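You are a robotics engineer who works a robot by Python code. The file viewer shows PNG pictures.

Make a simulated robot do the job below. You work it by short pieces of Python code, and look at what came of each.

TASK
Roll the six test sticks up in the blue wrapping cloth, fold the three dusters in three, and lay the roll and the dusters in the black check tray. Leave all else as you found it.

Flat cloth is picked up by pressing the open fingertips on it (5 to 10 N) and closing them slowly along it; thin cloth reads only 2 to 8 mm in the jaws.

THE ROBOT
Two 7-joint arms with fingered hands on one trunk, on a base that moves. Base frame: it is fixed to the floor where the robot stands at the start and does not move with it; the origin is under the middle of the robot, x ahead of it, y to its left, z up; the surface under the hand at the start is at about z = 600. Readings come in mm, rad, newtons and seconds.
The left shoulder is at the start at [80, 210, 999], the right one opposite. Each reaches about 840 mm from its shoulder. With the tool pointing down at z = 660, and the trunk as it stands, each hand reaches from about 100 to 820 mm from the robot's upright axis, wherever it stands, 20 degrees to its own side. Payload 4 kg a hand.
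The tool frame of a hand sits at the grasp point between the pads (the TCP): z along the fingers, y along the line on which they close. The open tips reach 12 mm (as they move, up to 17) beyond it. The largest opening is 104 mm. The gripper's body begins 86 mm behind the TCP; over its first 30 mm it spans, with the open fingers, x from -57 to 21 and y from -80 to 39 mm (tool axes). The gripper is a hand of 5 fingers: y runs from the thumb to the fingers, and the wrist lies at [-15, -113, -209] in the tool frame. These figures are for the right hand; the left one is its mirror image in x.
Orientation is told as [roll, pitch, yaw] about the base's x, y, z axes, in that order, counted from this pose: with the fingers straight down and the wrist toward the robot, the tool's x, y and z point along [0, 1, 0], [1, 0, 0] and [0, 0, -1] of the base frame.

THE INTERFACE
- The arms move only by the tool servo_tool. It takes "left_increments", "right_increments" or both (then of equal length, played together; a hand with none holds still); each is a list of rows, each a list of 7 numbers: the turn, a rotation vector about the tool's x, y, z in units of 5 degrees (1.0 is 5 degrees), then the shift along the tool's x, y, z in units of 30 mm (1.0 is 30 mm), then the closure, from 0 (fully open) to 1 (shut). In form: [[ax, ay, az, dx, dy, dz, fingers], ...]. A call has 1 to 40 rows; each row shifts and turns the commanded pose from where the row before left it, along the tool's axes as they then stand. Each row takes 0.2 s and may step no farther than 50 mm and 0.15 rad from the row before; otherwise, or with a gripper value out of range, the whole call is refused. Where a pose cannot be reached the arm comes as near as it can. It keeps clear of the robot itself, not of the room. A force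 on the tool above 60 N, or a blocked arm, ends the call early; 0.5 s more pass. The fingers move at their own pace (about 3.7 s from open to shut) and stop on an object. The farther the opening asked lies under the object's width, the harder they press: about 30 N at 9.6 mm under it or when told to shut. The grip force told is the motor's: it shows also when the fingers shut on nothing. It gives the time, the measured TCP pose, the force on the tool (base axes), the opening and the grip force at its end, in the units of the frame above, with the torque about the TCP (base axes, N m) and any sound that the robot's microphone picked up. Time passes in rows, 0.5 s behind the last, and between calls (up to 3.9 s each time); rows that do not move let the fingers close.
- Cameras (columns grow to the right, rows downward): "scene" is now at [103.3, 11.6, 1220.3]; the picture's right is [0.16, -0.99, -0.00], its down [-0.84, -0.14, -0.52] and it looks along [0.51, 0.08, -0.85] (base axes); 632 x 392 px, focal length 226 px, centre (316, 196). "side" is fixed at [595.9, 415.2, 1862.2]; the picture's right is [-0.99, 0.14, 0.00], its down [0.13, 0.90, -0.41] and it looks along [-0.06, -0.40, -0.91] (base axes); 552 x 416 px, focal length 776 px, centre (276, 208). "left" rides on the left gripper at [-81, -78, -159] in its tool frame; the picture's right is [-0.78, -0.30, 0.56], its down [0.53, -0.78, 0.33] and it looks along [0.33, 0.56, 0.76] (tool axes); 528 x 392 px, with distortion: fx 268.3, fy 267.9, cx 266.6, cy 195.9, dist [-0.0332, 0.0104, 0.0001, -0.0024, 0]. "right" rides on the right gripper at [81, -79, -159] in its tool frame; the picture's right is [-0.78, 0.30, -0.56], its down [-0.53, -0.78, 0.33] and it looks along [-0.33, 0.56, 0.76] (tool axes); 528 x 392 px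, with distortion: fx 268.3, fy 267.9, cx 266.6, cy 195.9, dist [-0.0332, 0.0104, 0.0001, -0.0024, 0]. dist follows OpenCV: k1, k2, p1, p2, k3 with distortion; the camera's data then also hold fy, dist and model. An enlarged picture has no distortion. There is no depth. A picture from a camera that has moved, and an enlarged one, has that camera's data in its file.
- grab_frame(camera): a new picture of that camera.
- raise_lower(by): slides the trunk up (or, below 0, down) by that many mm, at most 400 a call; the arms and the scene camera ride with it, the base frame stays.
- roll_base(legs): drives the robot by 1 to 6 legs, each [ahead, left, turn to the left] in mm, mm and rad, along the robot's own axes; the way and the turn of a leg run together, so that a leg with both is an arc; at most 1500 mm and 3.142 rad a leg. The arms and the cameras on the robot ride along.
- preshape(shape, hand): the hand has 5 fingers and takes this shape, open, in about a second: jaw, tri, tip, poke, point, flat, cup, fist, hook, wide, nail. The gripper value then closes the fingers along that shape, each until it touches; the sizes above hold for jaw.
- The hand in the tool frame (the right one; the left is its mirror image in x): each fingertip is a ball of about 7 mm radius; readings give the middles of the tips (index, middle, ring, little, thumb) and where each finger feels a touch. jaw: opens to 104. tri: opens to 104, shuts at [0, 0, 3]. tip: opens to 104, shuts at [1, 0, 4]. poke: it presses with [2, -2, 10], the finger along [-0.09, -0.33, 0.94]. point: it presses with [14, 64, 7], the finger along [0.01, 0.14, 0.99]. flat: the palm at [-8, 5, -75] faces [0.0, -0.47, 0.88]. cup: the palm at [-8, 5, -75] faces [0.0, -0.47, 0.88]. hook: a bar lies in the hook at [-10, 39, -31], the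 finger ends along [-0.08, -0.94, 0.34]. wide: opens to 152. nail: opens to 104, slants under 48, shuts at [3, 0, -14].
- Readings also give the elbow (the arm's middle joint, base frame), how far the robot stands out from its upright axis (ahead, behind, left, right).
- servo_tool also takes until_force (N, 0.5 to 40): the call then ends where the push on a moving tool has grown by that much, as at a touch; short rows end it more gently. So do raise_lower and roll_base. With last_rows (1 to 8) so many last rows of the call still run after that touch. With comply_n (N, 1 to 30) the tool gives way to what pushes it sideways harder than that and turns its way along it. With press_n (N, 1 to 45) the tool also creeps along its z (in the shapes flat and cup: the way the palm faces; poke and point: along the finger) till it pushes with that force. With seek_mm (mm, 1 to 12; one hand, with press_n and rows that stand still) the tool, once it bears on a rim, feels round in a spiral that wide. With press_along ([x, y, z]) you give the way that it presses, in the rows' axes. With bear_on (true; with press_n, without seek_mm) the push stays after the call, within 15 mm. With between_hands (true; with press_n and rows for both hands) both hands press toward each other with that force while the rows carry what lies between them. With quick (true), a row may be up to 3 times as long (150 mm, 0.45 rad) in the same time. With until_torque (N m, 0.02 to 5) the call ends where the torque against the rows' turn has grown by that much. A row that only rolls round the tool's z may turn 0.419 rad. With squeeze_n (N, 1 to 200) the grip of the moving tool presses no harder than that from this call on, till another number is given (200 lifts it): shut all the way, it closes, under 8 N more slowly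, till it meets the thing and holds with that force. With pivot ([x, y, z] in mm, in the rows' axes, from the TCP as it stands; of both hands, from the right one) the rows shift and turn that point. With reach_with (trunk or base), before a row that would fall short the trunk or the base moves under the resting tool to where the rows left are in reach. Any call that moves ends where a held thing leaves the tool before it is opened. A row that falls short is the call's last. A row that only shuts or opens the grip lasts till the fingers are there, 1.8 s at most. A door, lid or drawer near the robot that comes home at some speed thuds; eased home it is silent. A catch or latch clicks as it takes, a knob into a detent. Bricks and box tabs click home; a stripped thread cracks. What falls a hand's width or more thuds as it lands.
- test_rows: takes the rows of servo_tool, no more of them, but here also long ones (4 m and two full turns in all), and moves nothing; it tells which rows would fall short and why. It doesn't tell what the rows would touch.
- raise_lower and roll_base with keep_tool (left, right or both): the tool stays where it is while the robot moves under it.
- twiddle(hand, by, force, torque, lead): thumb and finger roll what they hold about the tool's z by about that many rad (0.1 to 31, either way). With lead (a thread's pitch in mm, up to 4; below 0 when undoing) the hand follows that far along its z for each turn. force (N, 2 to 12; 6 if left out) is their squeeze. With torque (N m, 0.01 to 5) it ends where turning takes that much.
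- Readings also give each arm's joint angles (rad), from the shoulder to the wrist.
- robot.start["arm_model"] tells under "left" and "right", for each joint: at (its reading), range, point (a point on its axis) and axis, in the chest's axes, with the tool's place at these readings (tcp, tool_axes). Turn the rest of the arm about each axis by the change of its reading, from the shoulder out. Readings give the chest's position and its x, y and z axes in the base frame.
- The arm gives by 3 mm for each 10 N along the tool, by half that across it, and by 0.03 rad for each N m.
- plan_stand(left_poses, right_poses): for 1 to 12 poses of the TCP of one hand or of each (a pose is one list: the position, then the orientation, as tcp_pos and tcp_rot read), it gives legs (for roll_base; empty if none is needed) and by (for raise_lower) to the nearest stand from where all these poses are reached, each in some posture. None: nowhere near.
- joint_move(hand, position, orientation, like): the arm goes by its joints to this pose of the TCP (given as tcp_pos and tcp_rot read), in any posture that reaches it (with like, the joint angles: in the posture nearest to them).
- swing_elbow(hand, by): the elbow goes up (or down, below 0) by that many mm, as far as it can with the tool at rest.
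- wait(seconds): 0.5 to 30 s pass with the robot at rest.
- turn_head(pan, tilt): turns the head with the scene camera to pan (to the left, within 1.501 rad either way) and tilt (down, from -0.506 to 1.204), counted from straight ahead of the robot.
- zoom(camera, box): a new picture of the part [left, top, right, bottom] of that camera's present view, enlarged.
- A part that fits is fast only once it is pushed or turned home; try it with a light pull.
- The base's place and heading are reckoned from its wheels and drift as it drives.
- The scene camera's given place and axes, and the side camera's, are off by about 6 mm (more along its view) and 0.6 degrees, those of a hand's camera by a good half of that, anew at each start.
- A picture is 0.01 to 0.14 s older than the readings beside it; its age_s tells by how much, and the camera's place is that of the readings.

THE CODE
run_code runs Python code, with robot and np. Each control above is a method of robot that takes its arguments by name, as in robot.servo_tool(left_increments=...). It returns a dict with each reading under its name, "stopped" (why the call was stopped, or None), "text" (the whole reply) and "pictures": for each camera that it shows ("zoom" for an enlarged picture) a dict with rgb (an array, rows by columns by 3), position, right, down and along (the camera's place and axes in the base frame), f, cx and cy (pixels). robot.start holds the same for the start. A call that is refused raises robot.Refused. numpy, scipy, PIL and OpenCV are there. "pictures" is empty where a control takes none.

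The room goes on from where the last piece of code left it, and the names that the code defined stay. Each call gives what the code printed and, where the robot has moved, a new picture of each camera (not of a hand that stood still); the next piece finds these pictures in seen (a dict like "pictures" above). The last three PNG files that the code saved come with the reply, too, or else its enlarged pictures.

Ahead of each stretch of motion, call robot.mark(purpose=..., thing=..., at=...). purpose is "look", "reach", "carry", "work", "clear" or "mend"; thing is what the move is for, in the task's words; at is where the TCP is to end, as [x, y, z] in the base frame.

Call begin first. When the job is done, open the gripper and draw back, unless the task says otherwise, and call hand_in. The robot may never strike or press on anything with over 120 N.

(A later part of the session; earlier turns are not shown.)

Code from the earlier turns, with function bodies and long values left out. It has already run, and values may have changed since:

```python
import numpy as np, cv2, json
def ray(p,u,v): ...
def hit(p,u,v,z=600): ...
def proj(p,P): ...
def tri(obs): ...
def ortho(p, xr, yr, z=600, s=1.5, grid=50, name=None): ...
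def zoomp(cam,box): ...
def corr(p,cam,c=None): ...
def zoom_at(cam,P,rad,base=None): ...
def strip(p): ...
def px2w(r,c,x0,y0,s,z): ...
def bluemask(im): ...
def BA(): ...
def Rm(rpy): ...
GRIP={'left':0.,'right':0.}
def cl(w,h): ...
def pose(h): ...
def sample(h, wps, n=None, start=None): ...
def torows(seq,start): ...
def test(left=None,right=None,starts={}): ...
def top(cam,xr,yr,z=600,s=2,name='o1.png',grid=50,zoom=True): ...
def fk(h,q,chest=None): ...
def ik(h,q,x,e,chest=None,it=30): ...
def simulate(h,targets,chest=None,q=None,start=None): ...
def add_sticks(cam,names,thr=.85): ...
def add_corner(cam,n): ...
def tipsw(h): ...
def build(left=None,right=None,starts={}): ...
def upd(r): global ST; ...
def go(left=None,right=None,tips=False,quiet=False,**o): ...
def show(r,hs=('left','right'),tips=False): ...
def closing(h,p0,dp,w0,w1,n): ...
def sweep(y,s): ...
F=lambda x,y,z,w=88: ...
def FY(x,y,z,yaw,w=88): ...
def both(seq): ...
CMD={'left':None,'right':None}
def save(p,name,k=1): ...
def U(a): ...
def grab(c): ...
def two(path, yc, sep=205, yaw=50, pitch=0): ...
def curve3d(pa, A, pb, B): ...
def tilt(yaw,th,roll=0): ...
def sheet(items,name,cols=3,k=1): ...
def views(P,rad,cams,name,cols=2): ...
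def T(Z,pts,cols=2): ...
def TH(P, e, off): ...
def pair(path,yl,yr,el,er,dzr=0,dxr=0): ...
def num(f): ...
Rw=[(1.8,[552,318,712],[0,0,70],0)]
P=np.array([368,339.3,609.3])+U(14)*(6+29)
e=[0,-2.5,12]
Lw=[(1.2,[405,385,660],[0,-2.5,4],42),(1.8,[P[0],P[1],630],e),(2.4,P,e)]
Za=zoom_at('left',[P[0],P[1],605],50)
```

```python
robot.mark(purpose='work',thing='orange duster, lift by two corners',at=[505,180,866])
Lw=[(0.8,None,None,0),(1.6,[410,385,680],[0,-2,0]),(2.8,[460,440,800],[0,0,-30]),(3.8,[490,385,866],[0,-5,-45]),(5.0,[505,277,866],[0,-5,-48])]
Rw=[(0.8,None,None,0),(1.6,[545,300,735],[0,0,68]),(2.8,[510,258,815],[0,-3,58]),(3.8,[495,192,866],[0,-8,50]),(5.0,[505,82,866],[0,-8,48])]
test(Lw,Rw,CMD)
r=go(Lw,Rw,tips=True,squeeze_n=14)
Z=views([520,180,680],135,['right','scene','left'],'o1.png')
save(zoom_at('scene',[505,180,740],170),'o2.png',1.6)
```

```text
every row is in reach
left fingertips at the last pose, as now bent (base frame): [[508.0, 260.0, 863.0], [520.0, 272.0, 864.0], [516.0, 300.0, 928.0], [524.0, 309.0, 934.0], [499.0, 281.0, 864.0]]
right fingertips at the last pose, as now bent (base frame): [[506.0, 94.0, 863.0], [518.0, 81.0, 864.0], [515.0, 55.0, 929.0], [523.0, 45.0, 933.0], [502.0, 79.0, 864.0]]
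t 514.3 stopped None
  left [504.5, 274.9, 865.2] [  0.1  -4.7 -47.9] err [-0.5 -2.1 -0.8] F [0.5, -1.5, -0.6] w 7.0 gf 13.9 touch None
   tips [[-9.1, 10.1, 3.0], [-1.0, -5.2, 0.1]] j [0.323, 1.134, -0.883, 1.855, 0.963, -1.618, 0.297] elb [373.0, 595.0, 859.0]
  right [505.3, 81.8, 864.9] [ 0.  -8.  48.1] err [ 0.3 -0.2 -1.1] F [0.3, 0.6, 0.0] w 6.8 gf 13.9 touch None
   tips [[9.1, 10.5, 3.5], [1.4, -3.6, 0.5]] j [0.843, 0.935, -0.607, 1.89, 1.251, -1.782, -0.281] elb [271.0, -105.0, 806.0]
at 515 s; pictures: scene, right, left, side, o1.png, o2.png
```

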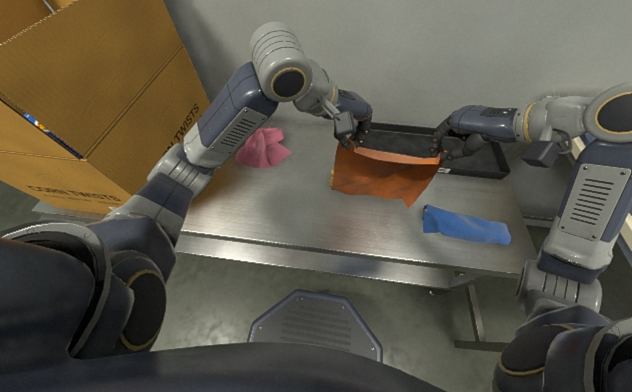

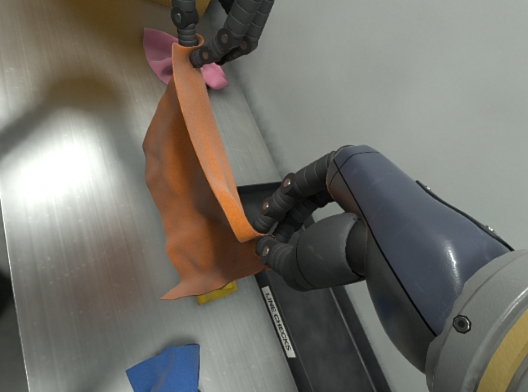

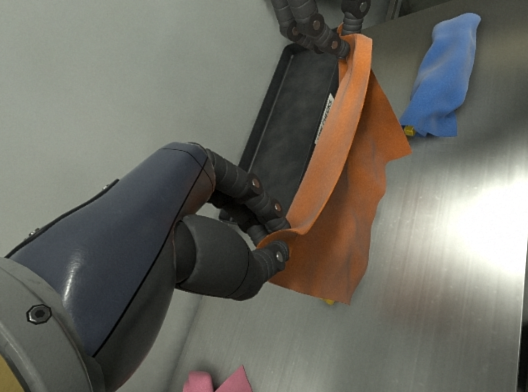

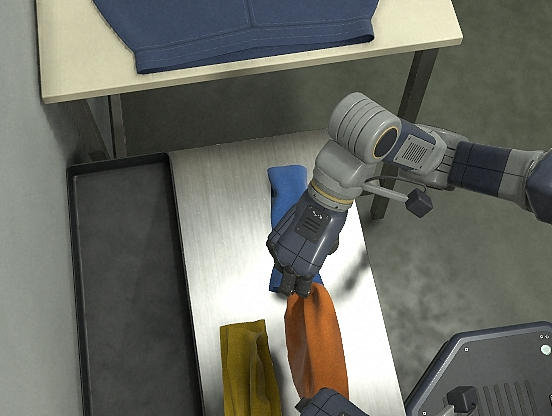

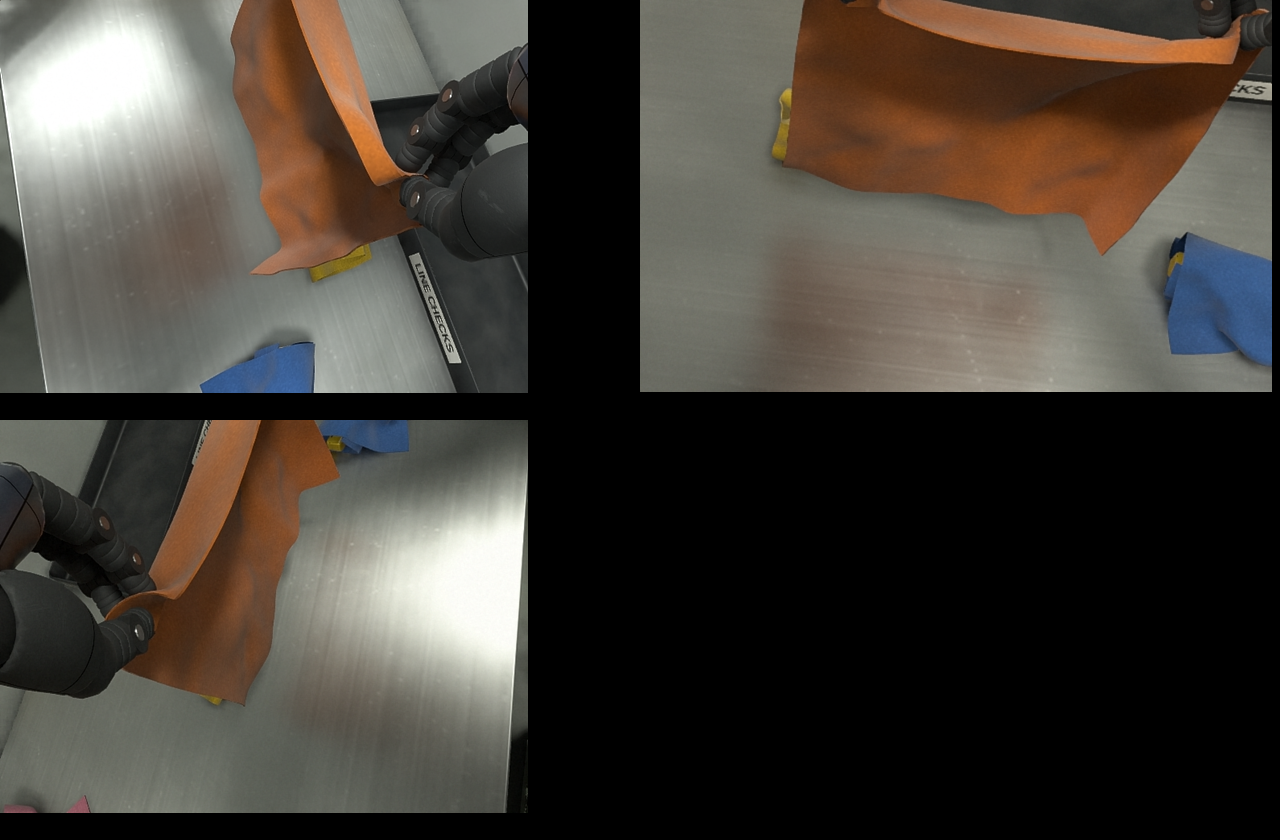

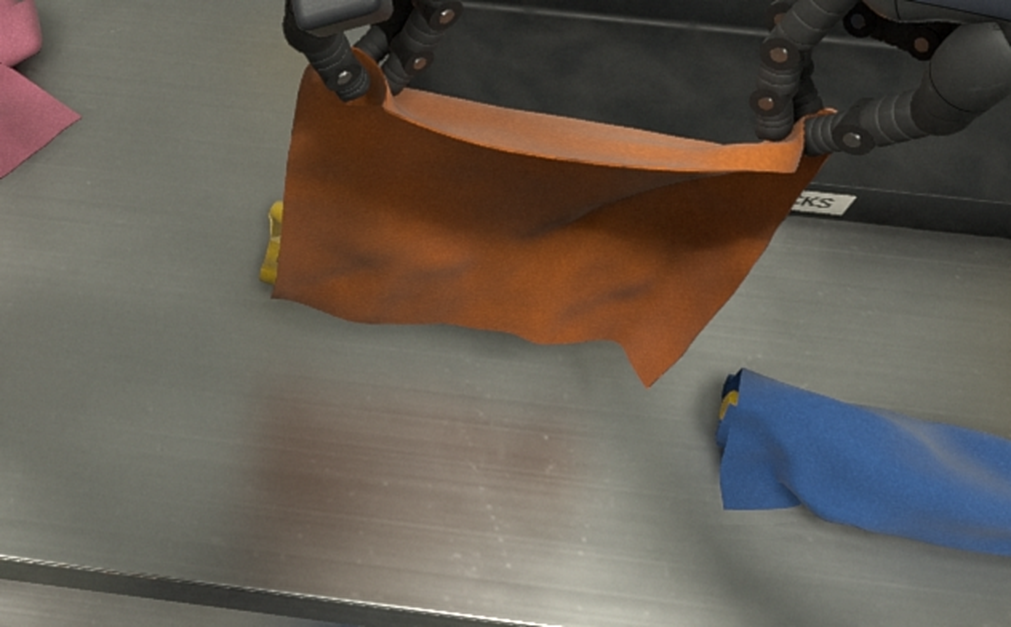

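```python
print('BR',end=' ');T(Z,[(251,272),(1102,255),(339,477)])
print('BL',end=' ');T(Z,[(232,40),(784,165),(245,706)])
print('notch',end=' ');T(Z,[(283,246),(1076,213),(301,492)])
curve3d(Z[1],[(u-640,v) for u,v in [(820,178),(865,191),(920,192),(970,200),(1010,214),(1045,214)]],Z[2],[(u,v-420) for u,v in [(245,706),(258,675),(271,650),(274,610),(280,575),(290,548),(298,528),(301,492)]])
curve3d(Z[0],[(275,274),(320,263),(360,245)],Z[1],[(u-640,v) for u,v in [(1102,255),(1130,220),(1180,165),(1225,100)]])
```

```text
BR [487.1  80.3 659.1] [1.3 1.4 0.5]
BL [520.3 300.1 660.1] [2.8 1.  3.7]
notch [520.3  93.4 652.7] [0.8 0.9 0.9]
[510.2 273.4 666.7] 0.0 [412.8 406.4]
[508.9 241.5 660.3] 0.21 [435.2 352. ]
[514.3 203.5 660.5] 0.1 [441.6 283.2]
[516.9 168.1 655.1] 0.15 [456.  227.2]
[519.4 136.5 640.5] 0.1 [470.4 188.8]
[516.9 115.1 650.6] 0.11 [478.4 150.4]
[497.3  72.2 682.4] 0.0 [777.6 358.4]
[499.3  66.6 755. ] 0.05 [867.2 259.2]
[501.8  67.1 802.8] 0.1 [924.8 176. ]
at 515 s; pictures: none, as the robot has not moved
```

```python
robot.mark(purpose='work',thing='orange duster, lay the bottom third',at=[522,178,830])
Lw=[(1.4,[524,274,830],[0,-5,-48],0)]
Rw=[(1.4,[522,79,830],[0,-8,80],0)]
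r=go(Lw,Rw,tips=True)
Z=views([530,110,650],70,['right','scene','left','side'],'o1.png')
save(zoom_at('scene',[520,180,720],170),'o2.png',1.6)
```

```text
t 516.7 stopped None
  left [524.1, 272.3, 828.8] [  0.1  -4.7 -47.9] err [ 0.1 -1.7 -1.2] F [1.3, -2.5, 0.8] w 7.0 gf 14.0 touch None
   tips [[-9.1, 10.1, 3.0], [-1.0, -5.2, 0.1]] j [0.349, 1.063, -0.956, 1.801, 0.908, -1.51, 0.232] elb [361.0, 599.0, 842.0]
  right [523.1, 79.3, 828.8] [ 0.  -8.3 79.9] err [ 1.1  0.3 -1.2] F [-2.3, 1.9, 1.5] w 6.5 gf 13.8 touch None
   tips [[8.5, 10.7, 2.8], [1.4, -3.6, 0.5]] j [0.838, 1.038, -0.761, 1.51, 1.576, -1.785, -0.885] elb [283.0, -120.0, 833.0]
at 518 s; pictures: scene, right, left, side, o1.png, o2.png
```

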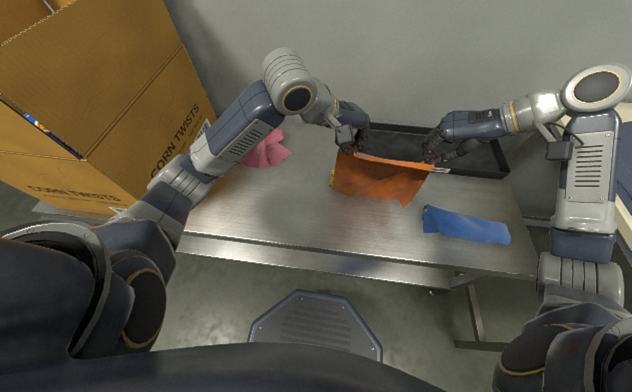

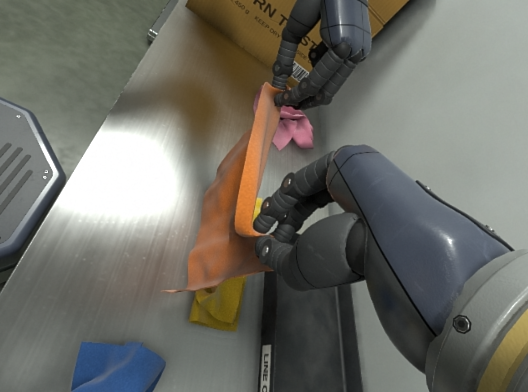

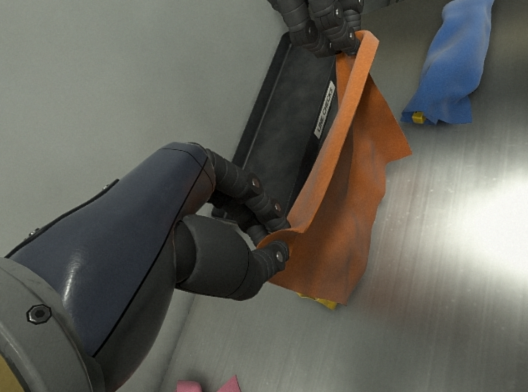

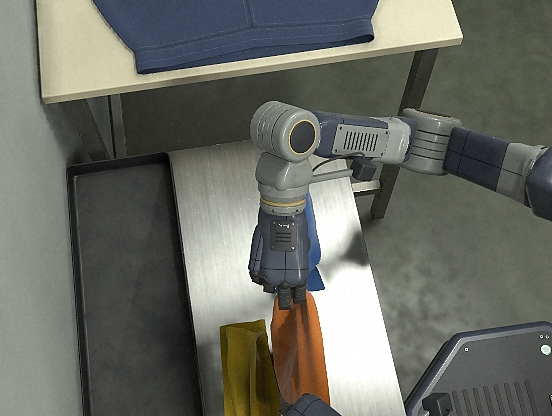

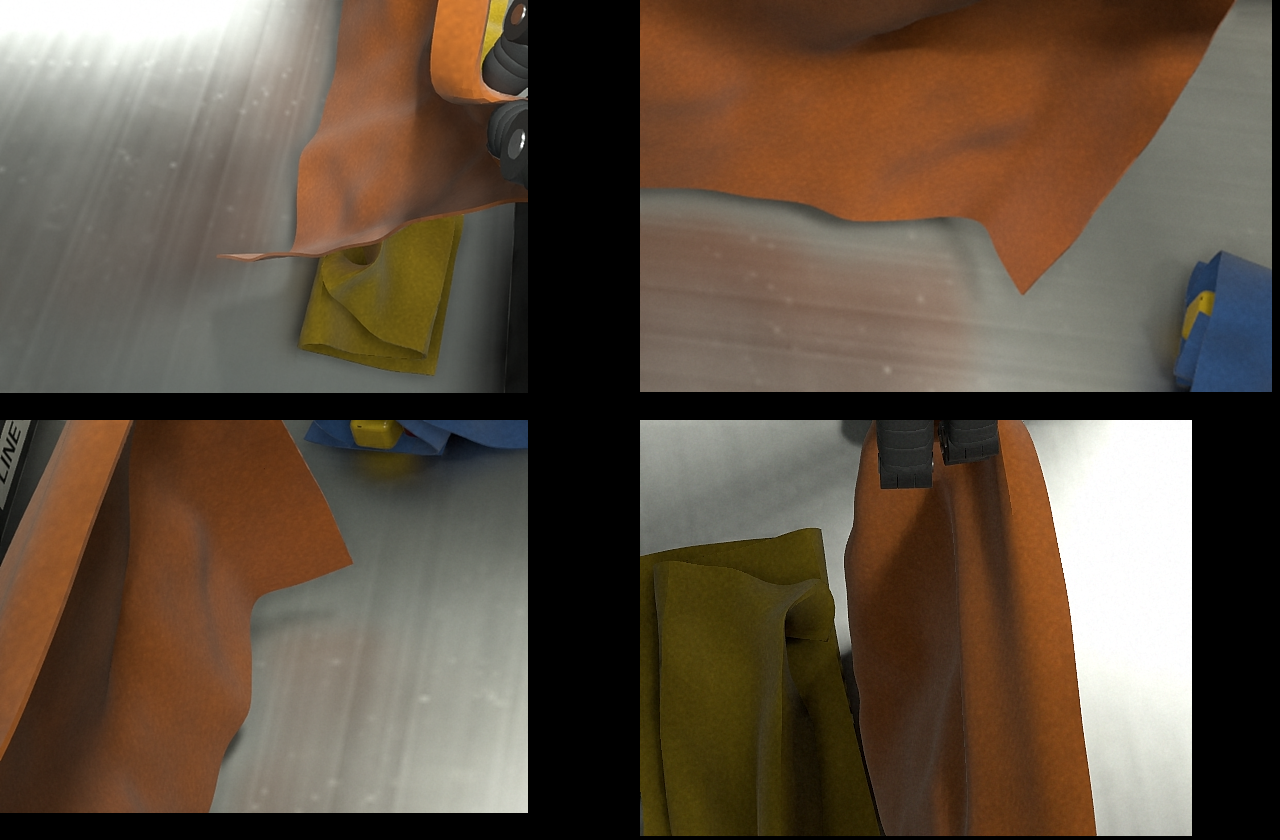

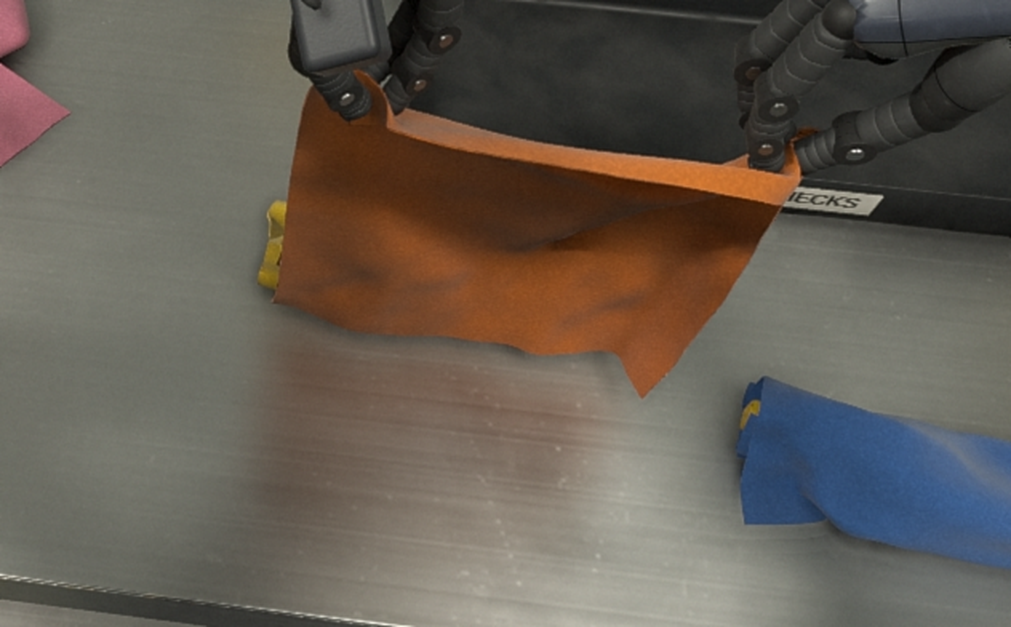

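```python
import inspect
print(CMD, GRIP)
ps=[grab(c) for c in ['scene','side','left','right']]
for p,n in zip(ps,['s','sd','l','r']):
    pass
sheet(ps,'now.png',2)
```

```text
{'left': (array([524., 274., 830.]), array([  0.,  -5., -48.])), 'right': (array([522.,  79., 830.]), array([ 0., -8., 80.]))} {'left': 1.0, 'right': 1.0}
at 518 s; pictures: now.png
```

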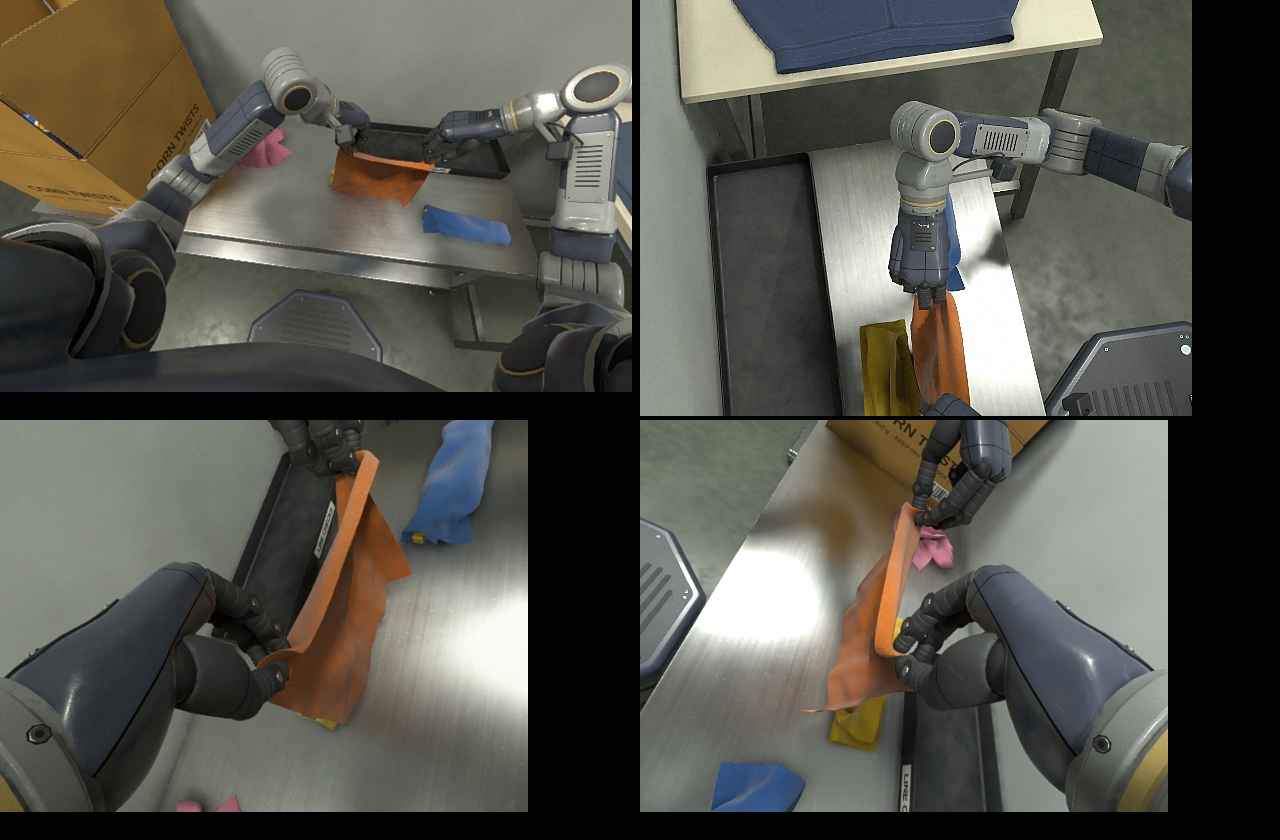

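```python
Z=views([520,170,690],150,['scene','side','left','right'],'v.png')
```

```text
at 518 s; pictures: v.png
```

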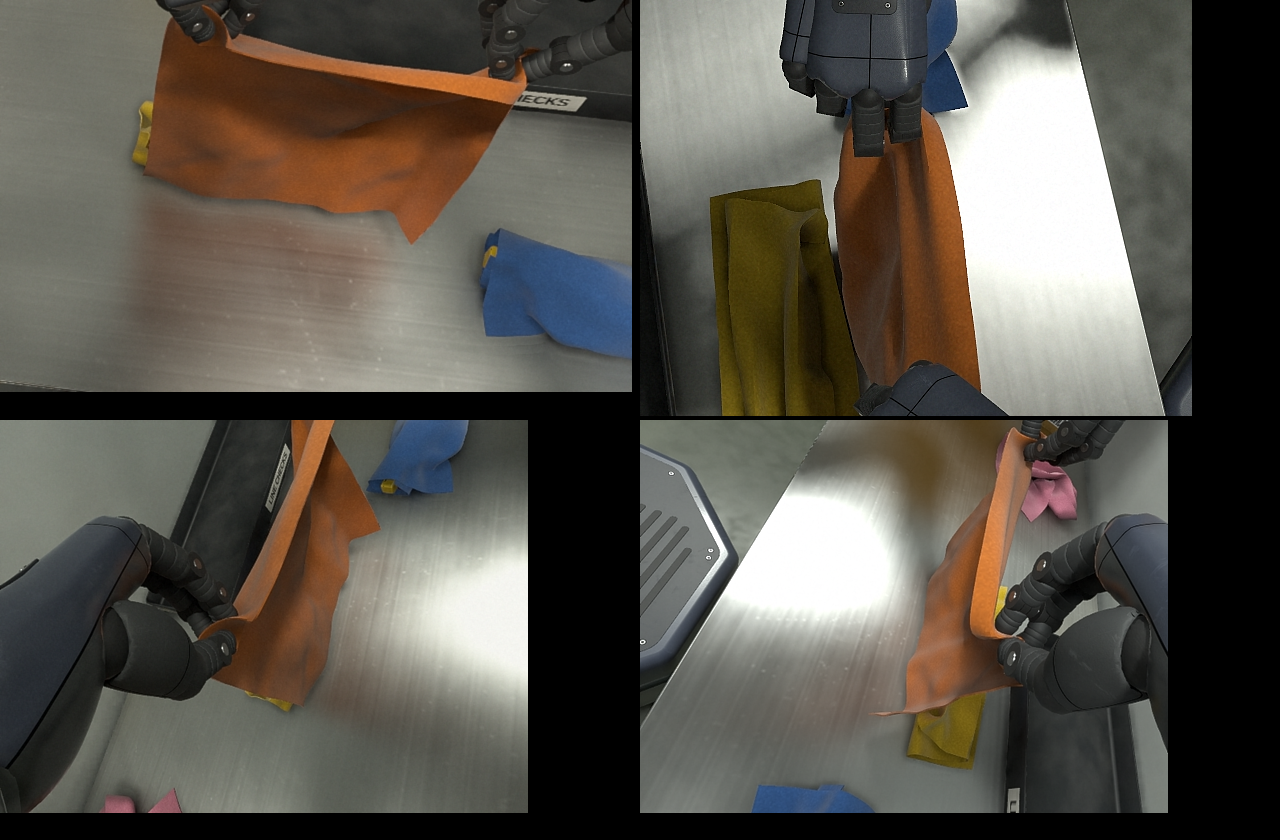

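```python
robot.mark(purpose='work',thing='orange duster',at=[492,110,802])
L=[(0.6,[511,279,815],[0,-5,-48],None),(1.2,[505,297,807],[0,-5,-48],None),(1.8,[494,308,801],[0,-5,-48],None)]
R=[(0.6,[510,84,815],[0,-7,70],None),(1.2,[504,102,807],[0,-6,60],None),(1.8,[493,113,801],[0,-5,50],None)]
r=go(L,R)
Z=views([510,200,660],150,['scene','side','left','right'],'v.png')
```

```text
t 519.7 stopped None
  left [493.7, 307.1, 800.3] [  0.1  -4.8 -47.9] err [-0.3 -0.9 -0.7] F [0.9, -3.5, 1.0] w 7.0 gf 14.6 touch None
  right [493.5, 112.5, 799.9] [ 0.  -5.1 50. ] err [ 0.5 -0.5 -1.1] F [-2.1, -0.1, 0.2] w 6.5 gf 14.4 touch None
at 520 s; pictures: scene, right, left, side, v.png
```

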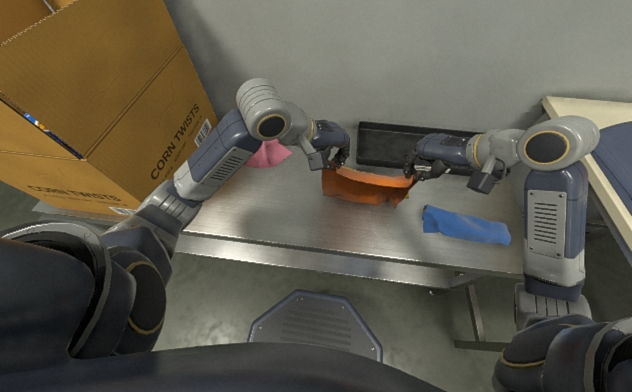

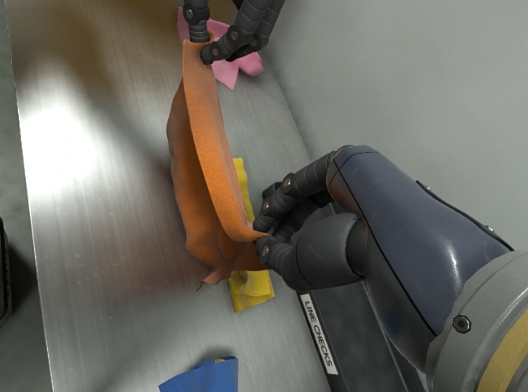

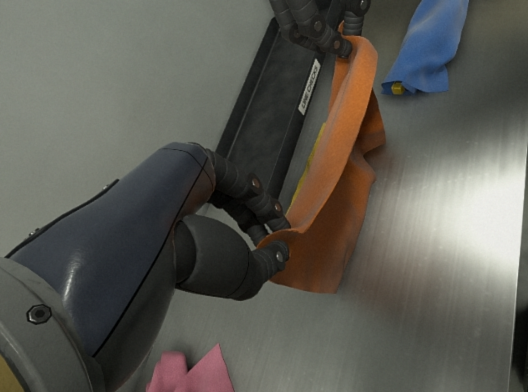

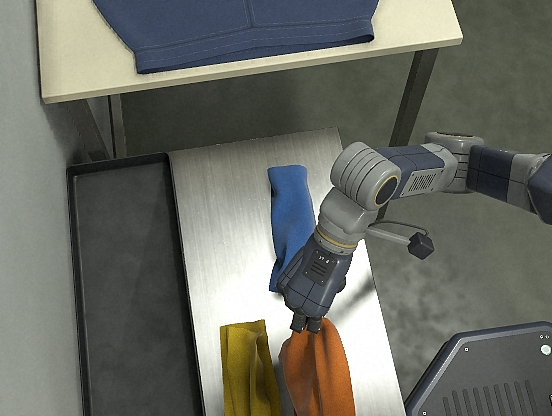

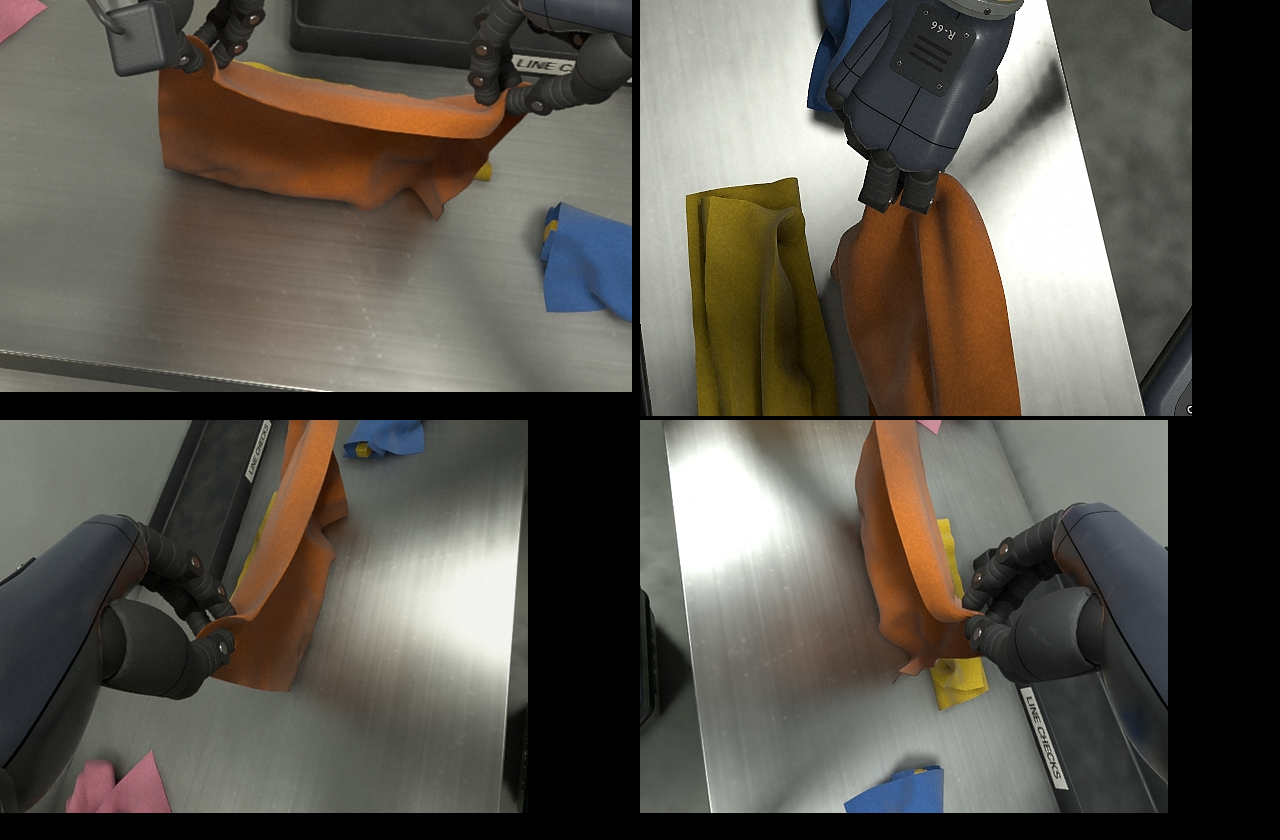

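```python
Z=views([510,115,620],55,['scene','side','left','right'],'v.png')
```

```text
at 520 s; pictures: v.png
```

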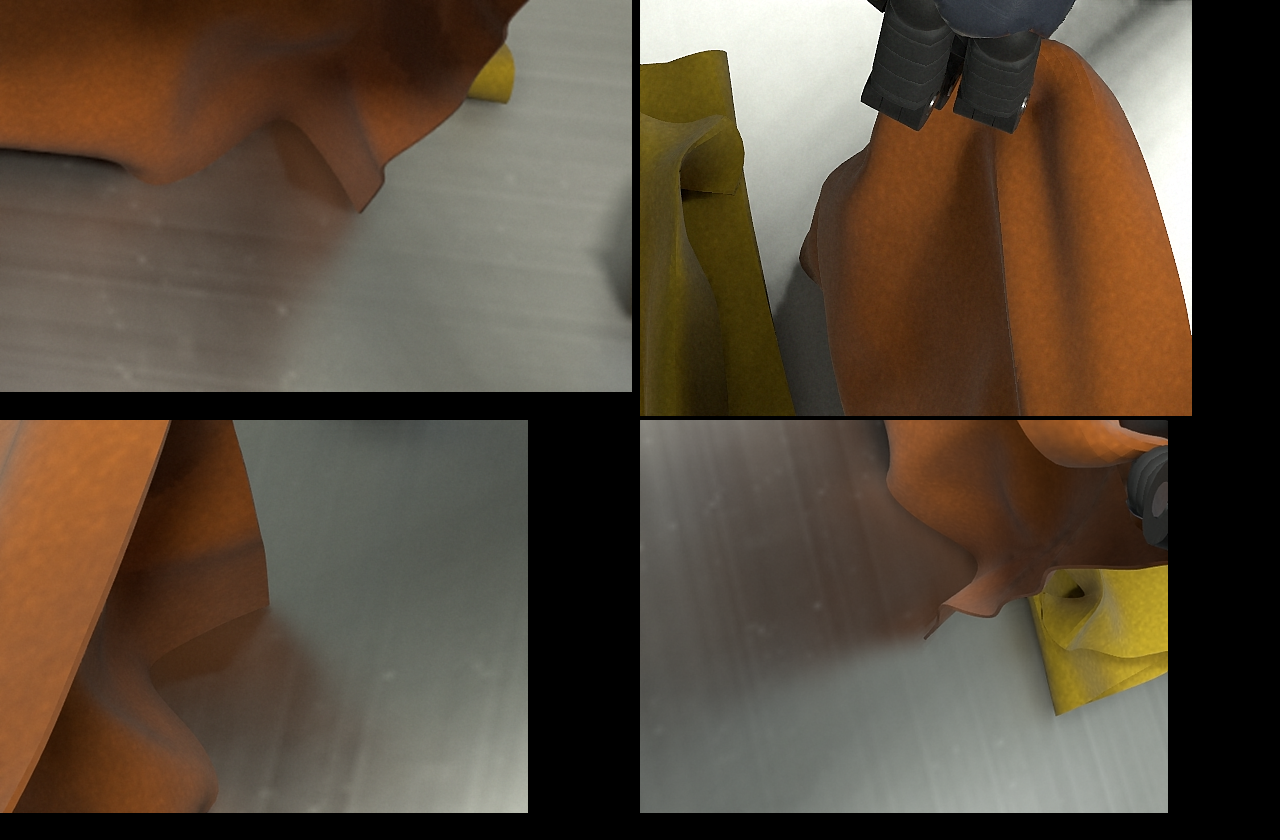

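```python
Z=views([510,220,620],130,['scene','side','left','right'],'v.png')
```

```text
at 520 s; pictures: v.png
```

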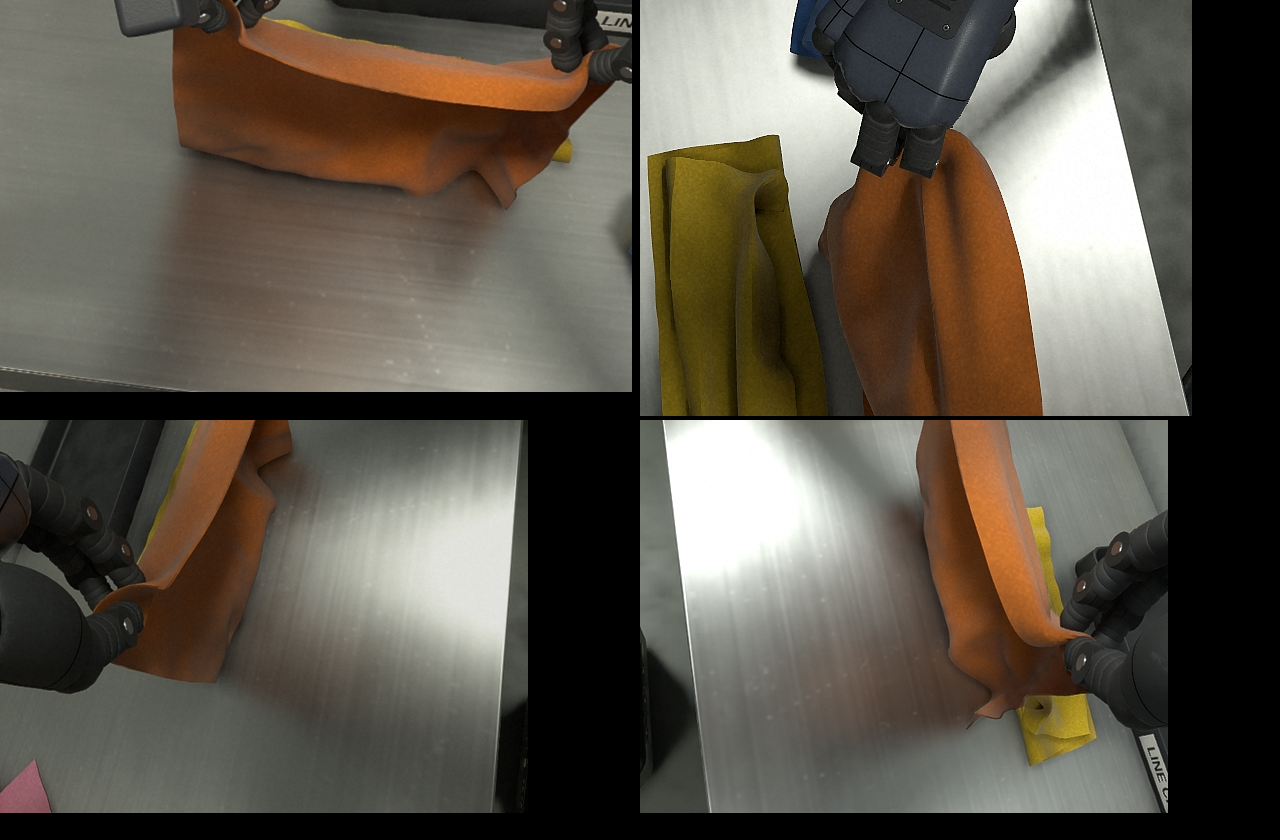

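```python
T(Z,[(181,146),(217,681)])
T(Z,[(506,208),(291,452),(967,729)])
T(Z,[(418,196),(275,505),(950,655)])
```

```text
[512.6 322.5 628.5] [0.5 0.5]
[516.8  97.8 599.4] [1.5 1.9 0.8]
[515.6 157.5 603. ] [0.4 0.6 0.8]
at 520 s; pictures: none, as the robot has not moved
```

```python
robot.mark(purpose='work',thing='orange duster',at=[445,123,745])
L=[(0.8,[470,316,778],[0,-5,-48],None),(1.6,[447,319,748],[0,-5,-48],None)]
R=[(0.8,[469,121,780],[0,-5,50],None),(1.6,[446,124,752],[0,-5,50],None)]
r=go(L,R)
Z=views([490,220,620],140,['scene','side','left','right'],'v.png')
```

```text
t 522.7 stopped None
  left [446.6, 317.8, 747.7] [  0.1  -4.7 -47.9] err [-0.4 -1.2 -0.3] F [0.3, -0.6, 0.5] w 7.0 gf 13.5 touch None
  right [446.7, 122.9, 750.7] [ 0.1 -5.1 50.2] err [ 0.7 -1.1 -1.3] F [-1.3, 1.2, 0.9] w 6.5 gf 14.0 touch None
at 524 s; pictures: scene, right, left, side, v.png
```

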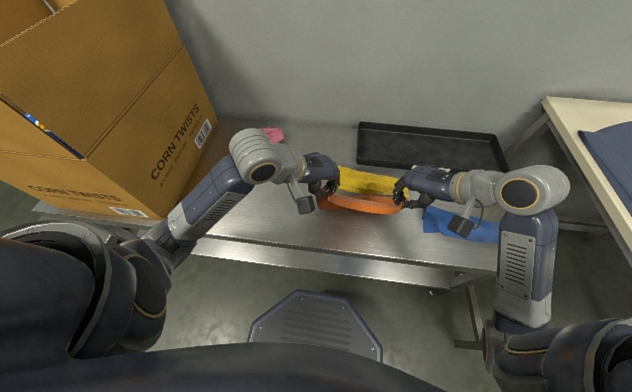

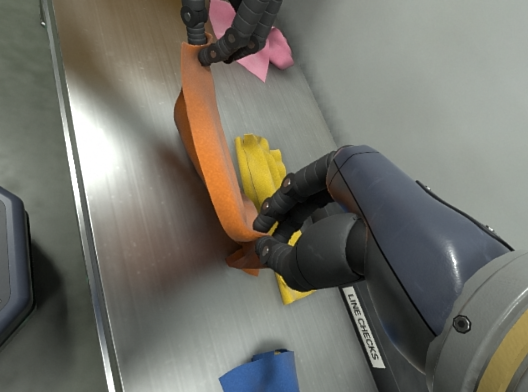

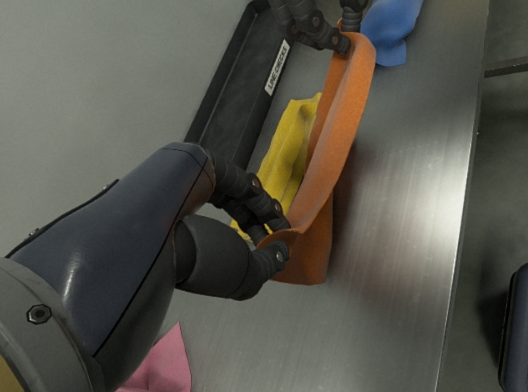

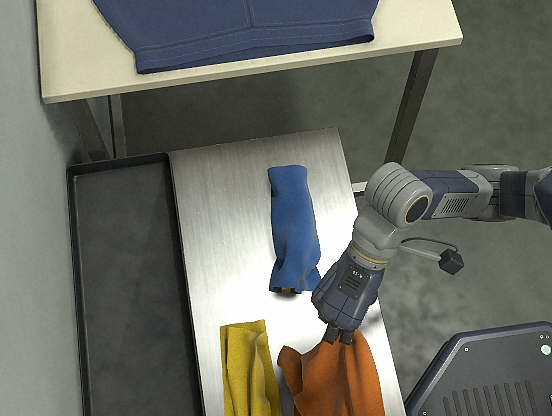

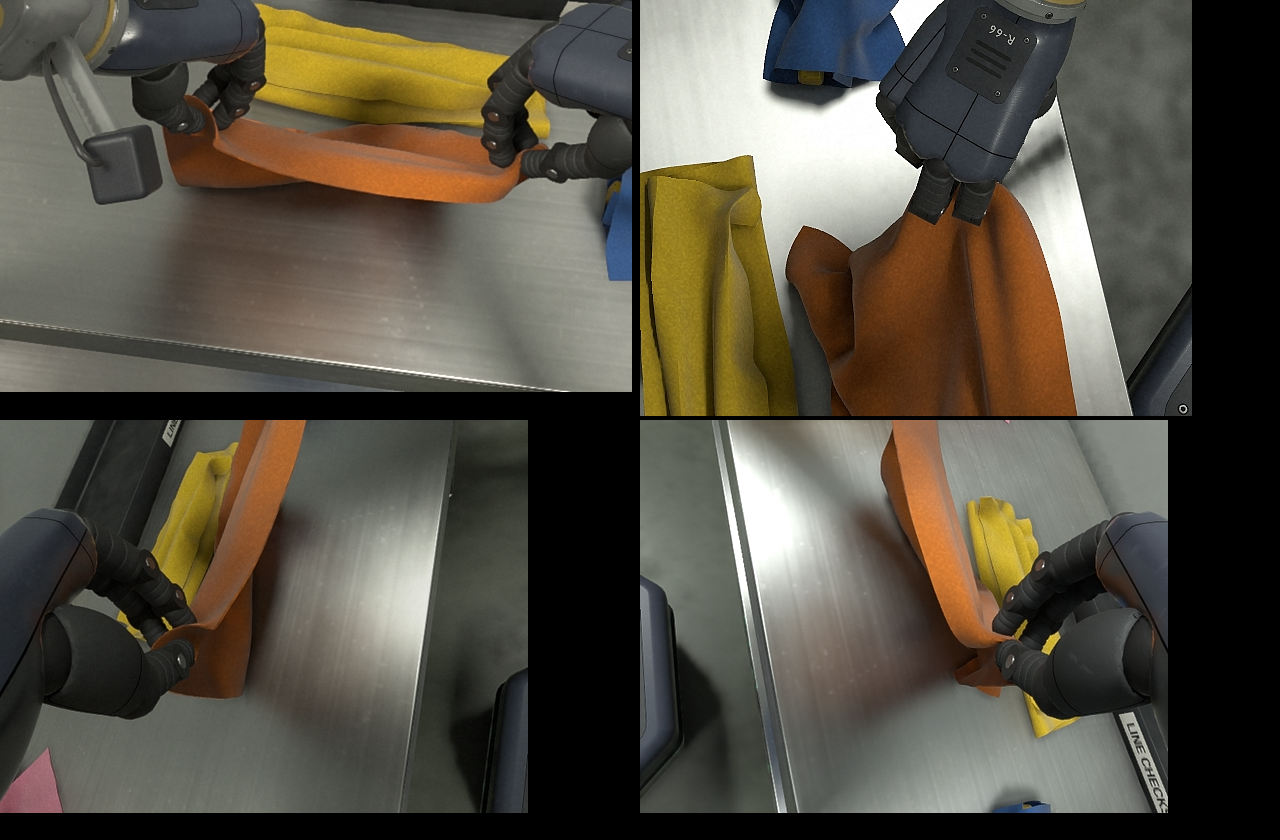

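```python
q=top('side',(380,660),(20,260),z=603,s=3,name='o1.png',grid=20)
Z=views([480,320,620],60,['scene','left'],'v.png')
```

```text
at 524 s; pictures: o1.png, v.png
```

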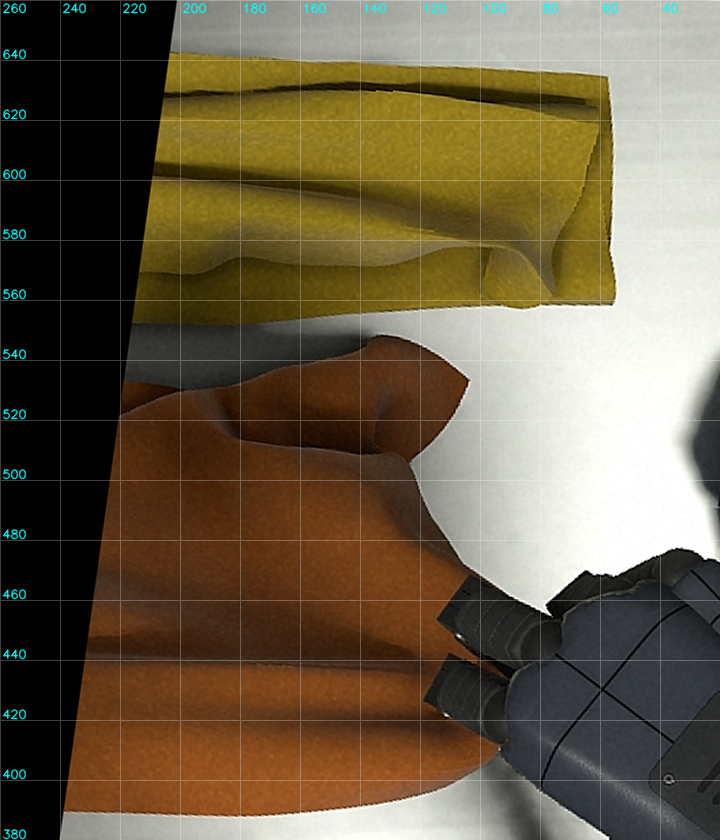

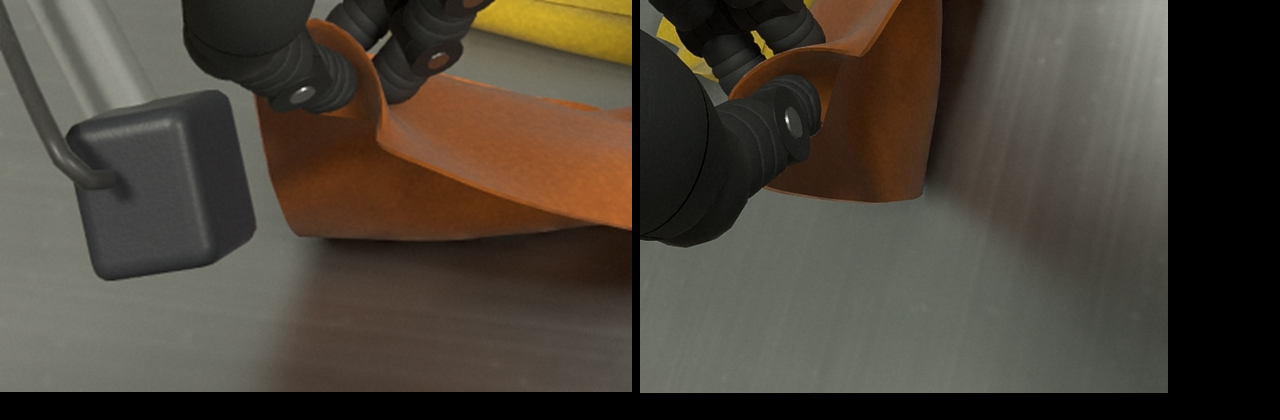

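```python
T(Z,[(298,236),(925,193)])
Z=views([500,125,630],70,['scene','side','left','right'],'v.png')
```

```text
[459.1 326.2 626.6] [1. 1.]
at 524 s; pictures: v.png
```

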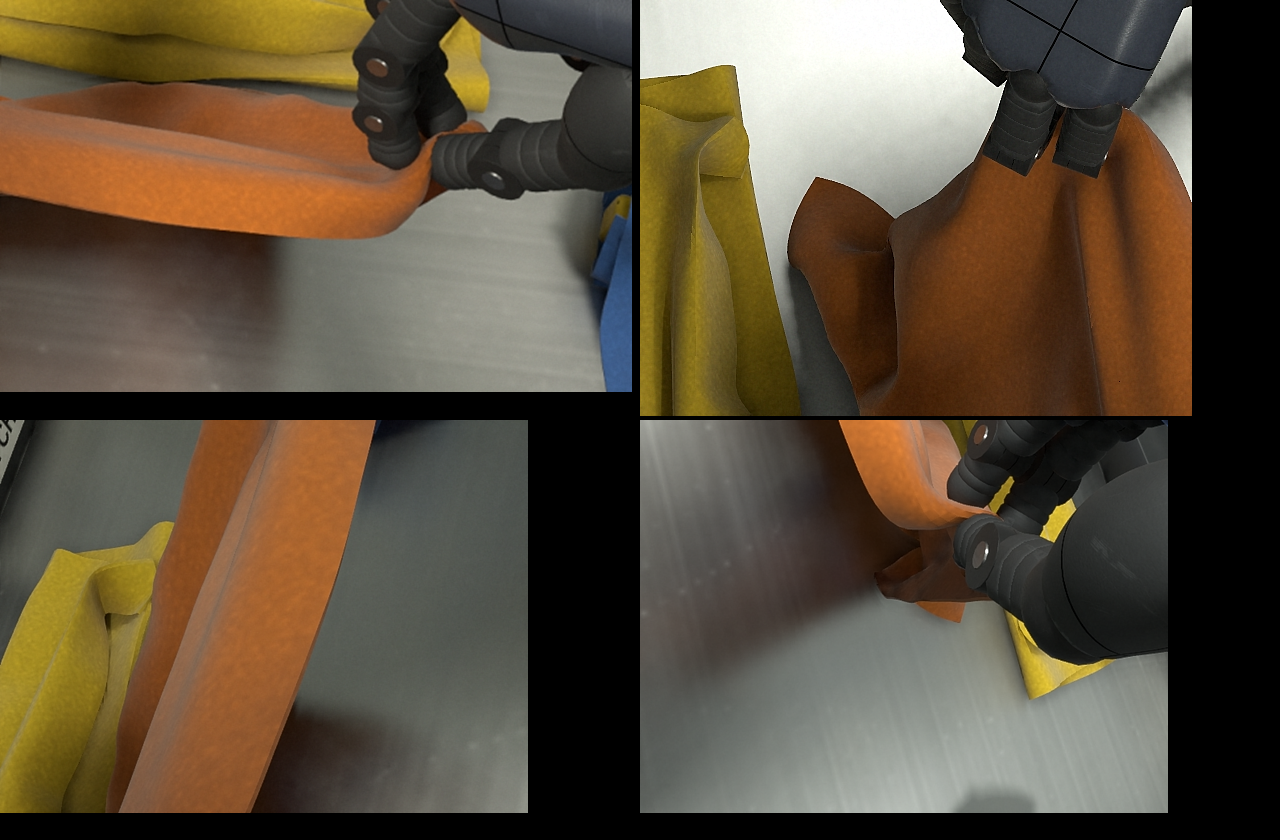

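```python
robot.mark(purpose='work',thing='orange duster',at=[405,123,735])
L=[(0.8,[425,319,742],[0,-5,-48],None),(1.4,[415,319,730],[0,-5,-48],None)]
R=[(0.8,[416,123,748],[0,-5,50],None),(1.4,[403,122,735],[0,-5,50],None)]
print(test(L,R,CMD))
r=go(L,R)
Z=views([470,220,620],140,['scene','side','left','right'],'v.png')
q=top('side',(380,660),(20,260),z=603,s=3,name='o1.png',grid=20)
```

```text
every row is in reach
left fingertips at the last pose, as now bent (base frame): [[415.0, 304.0, 728.0], [428.0, 316.0, 728.0], [426.0, 342.0, 794.0], [435.0, 350.0, 799.0], [411.0, 321.0, 728.0]]
right fingertips at the last pose, as now bent (base frame): [[403.0, 134.0, 732.0], [415.0, 121.0, 733.0], [416.0, 97.0, 798.0], [424.0, 88.0, 803.0], [401.0, 119.0, 733.0]]
{'stopped': None, 'text': 'every row is in reach\nleft fingertips at the last pose, as now bent (base frame): [[415.0, 304.0, 728.0], [428.0, 316.0, 728.0], [426.0, 342.0, 794.0], [435.0, 350.0, 799.0], [411.0, 321.0, 728.0]]\nright fingertips at the last pose, as now bent (base frame): [[403.0, 134.0, 732.0], [415.0, 121.0, 733.0], [416.0, 97.0, 798.0], [424.0, 88.0, 803.0], [401.0, 119.0, 733.0]]', 'every row is in reach': '', 'left fingertips at the last pose, as now bent (base frame)': [[415.0, 304.0, 728.0], [428.0, 316.0, 728.0], [426.0, 342.0, 794.0], [435.0, 350.0, 799.0], [411.0, 321.0, 728.0]], 'right fingertips at the last pose, as now bent (base frame)': [[403.0, 134.0, 732.0], [415.0, 121.0, 733.0], [416.0, 97.0, 798.0], [424.0, 88.0, 803.0], [401.0, 119.0, 733.0]], 'pictures': {}}
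t 525.8 stopped None
  left [414.3, 317.9, 730.2] [  0.1  -4.8 -47.9] err [-0.7 -1.1  0.2] F [-0.2, -2.6, 1.6] w 7.0 gf 14.1 touch None
  right [403.3, 121.2, 734.4] [ 0.  -5.1 50.1] err [ 0.3 -0.8 -0.6] F [0.0, -1.1, 1.5] w 6.5 gf 13.7 touch None
at 526 s; pictures: scene, right, left, side, v.png, o1.png
```

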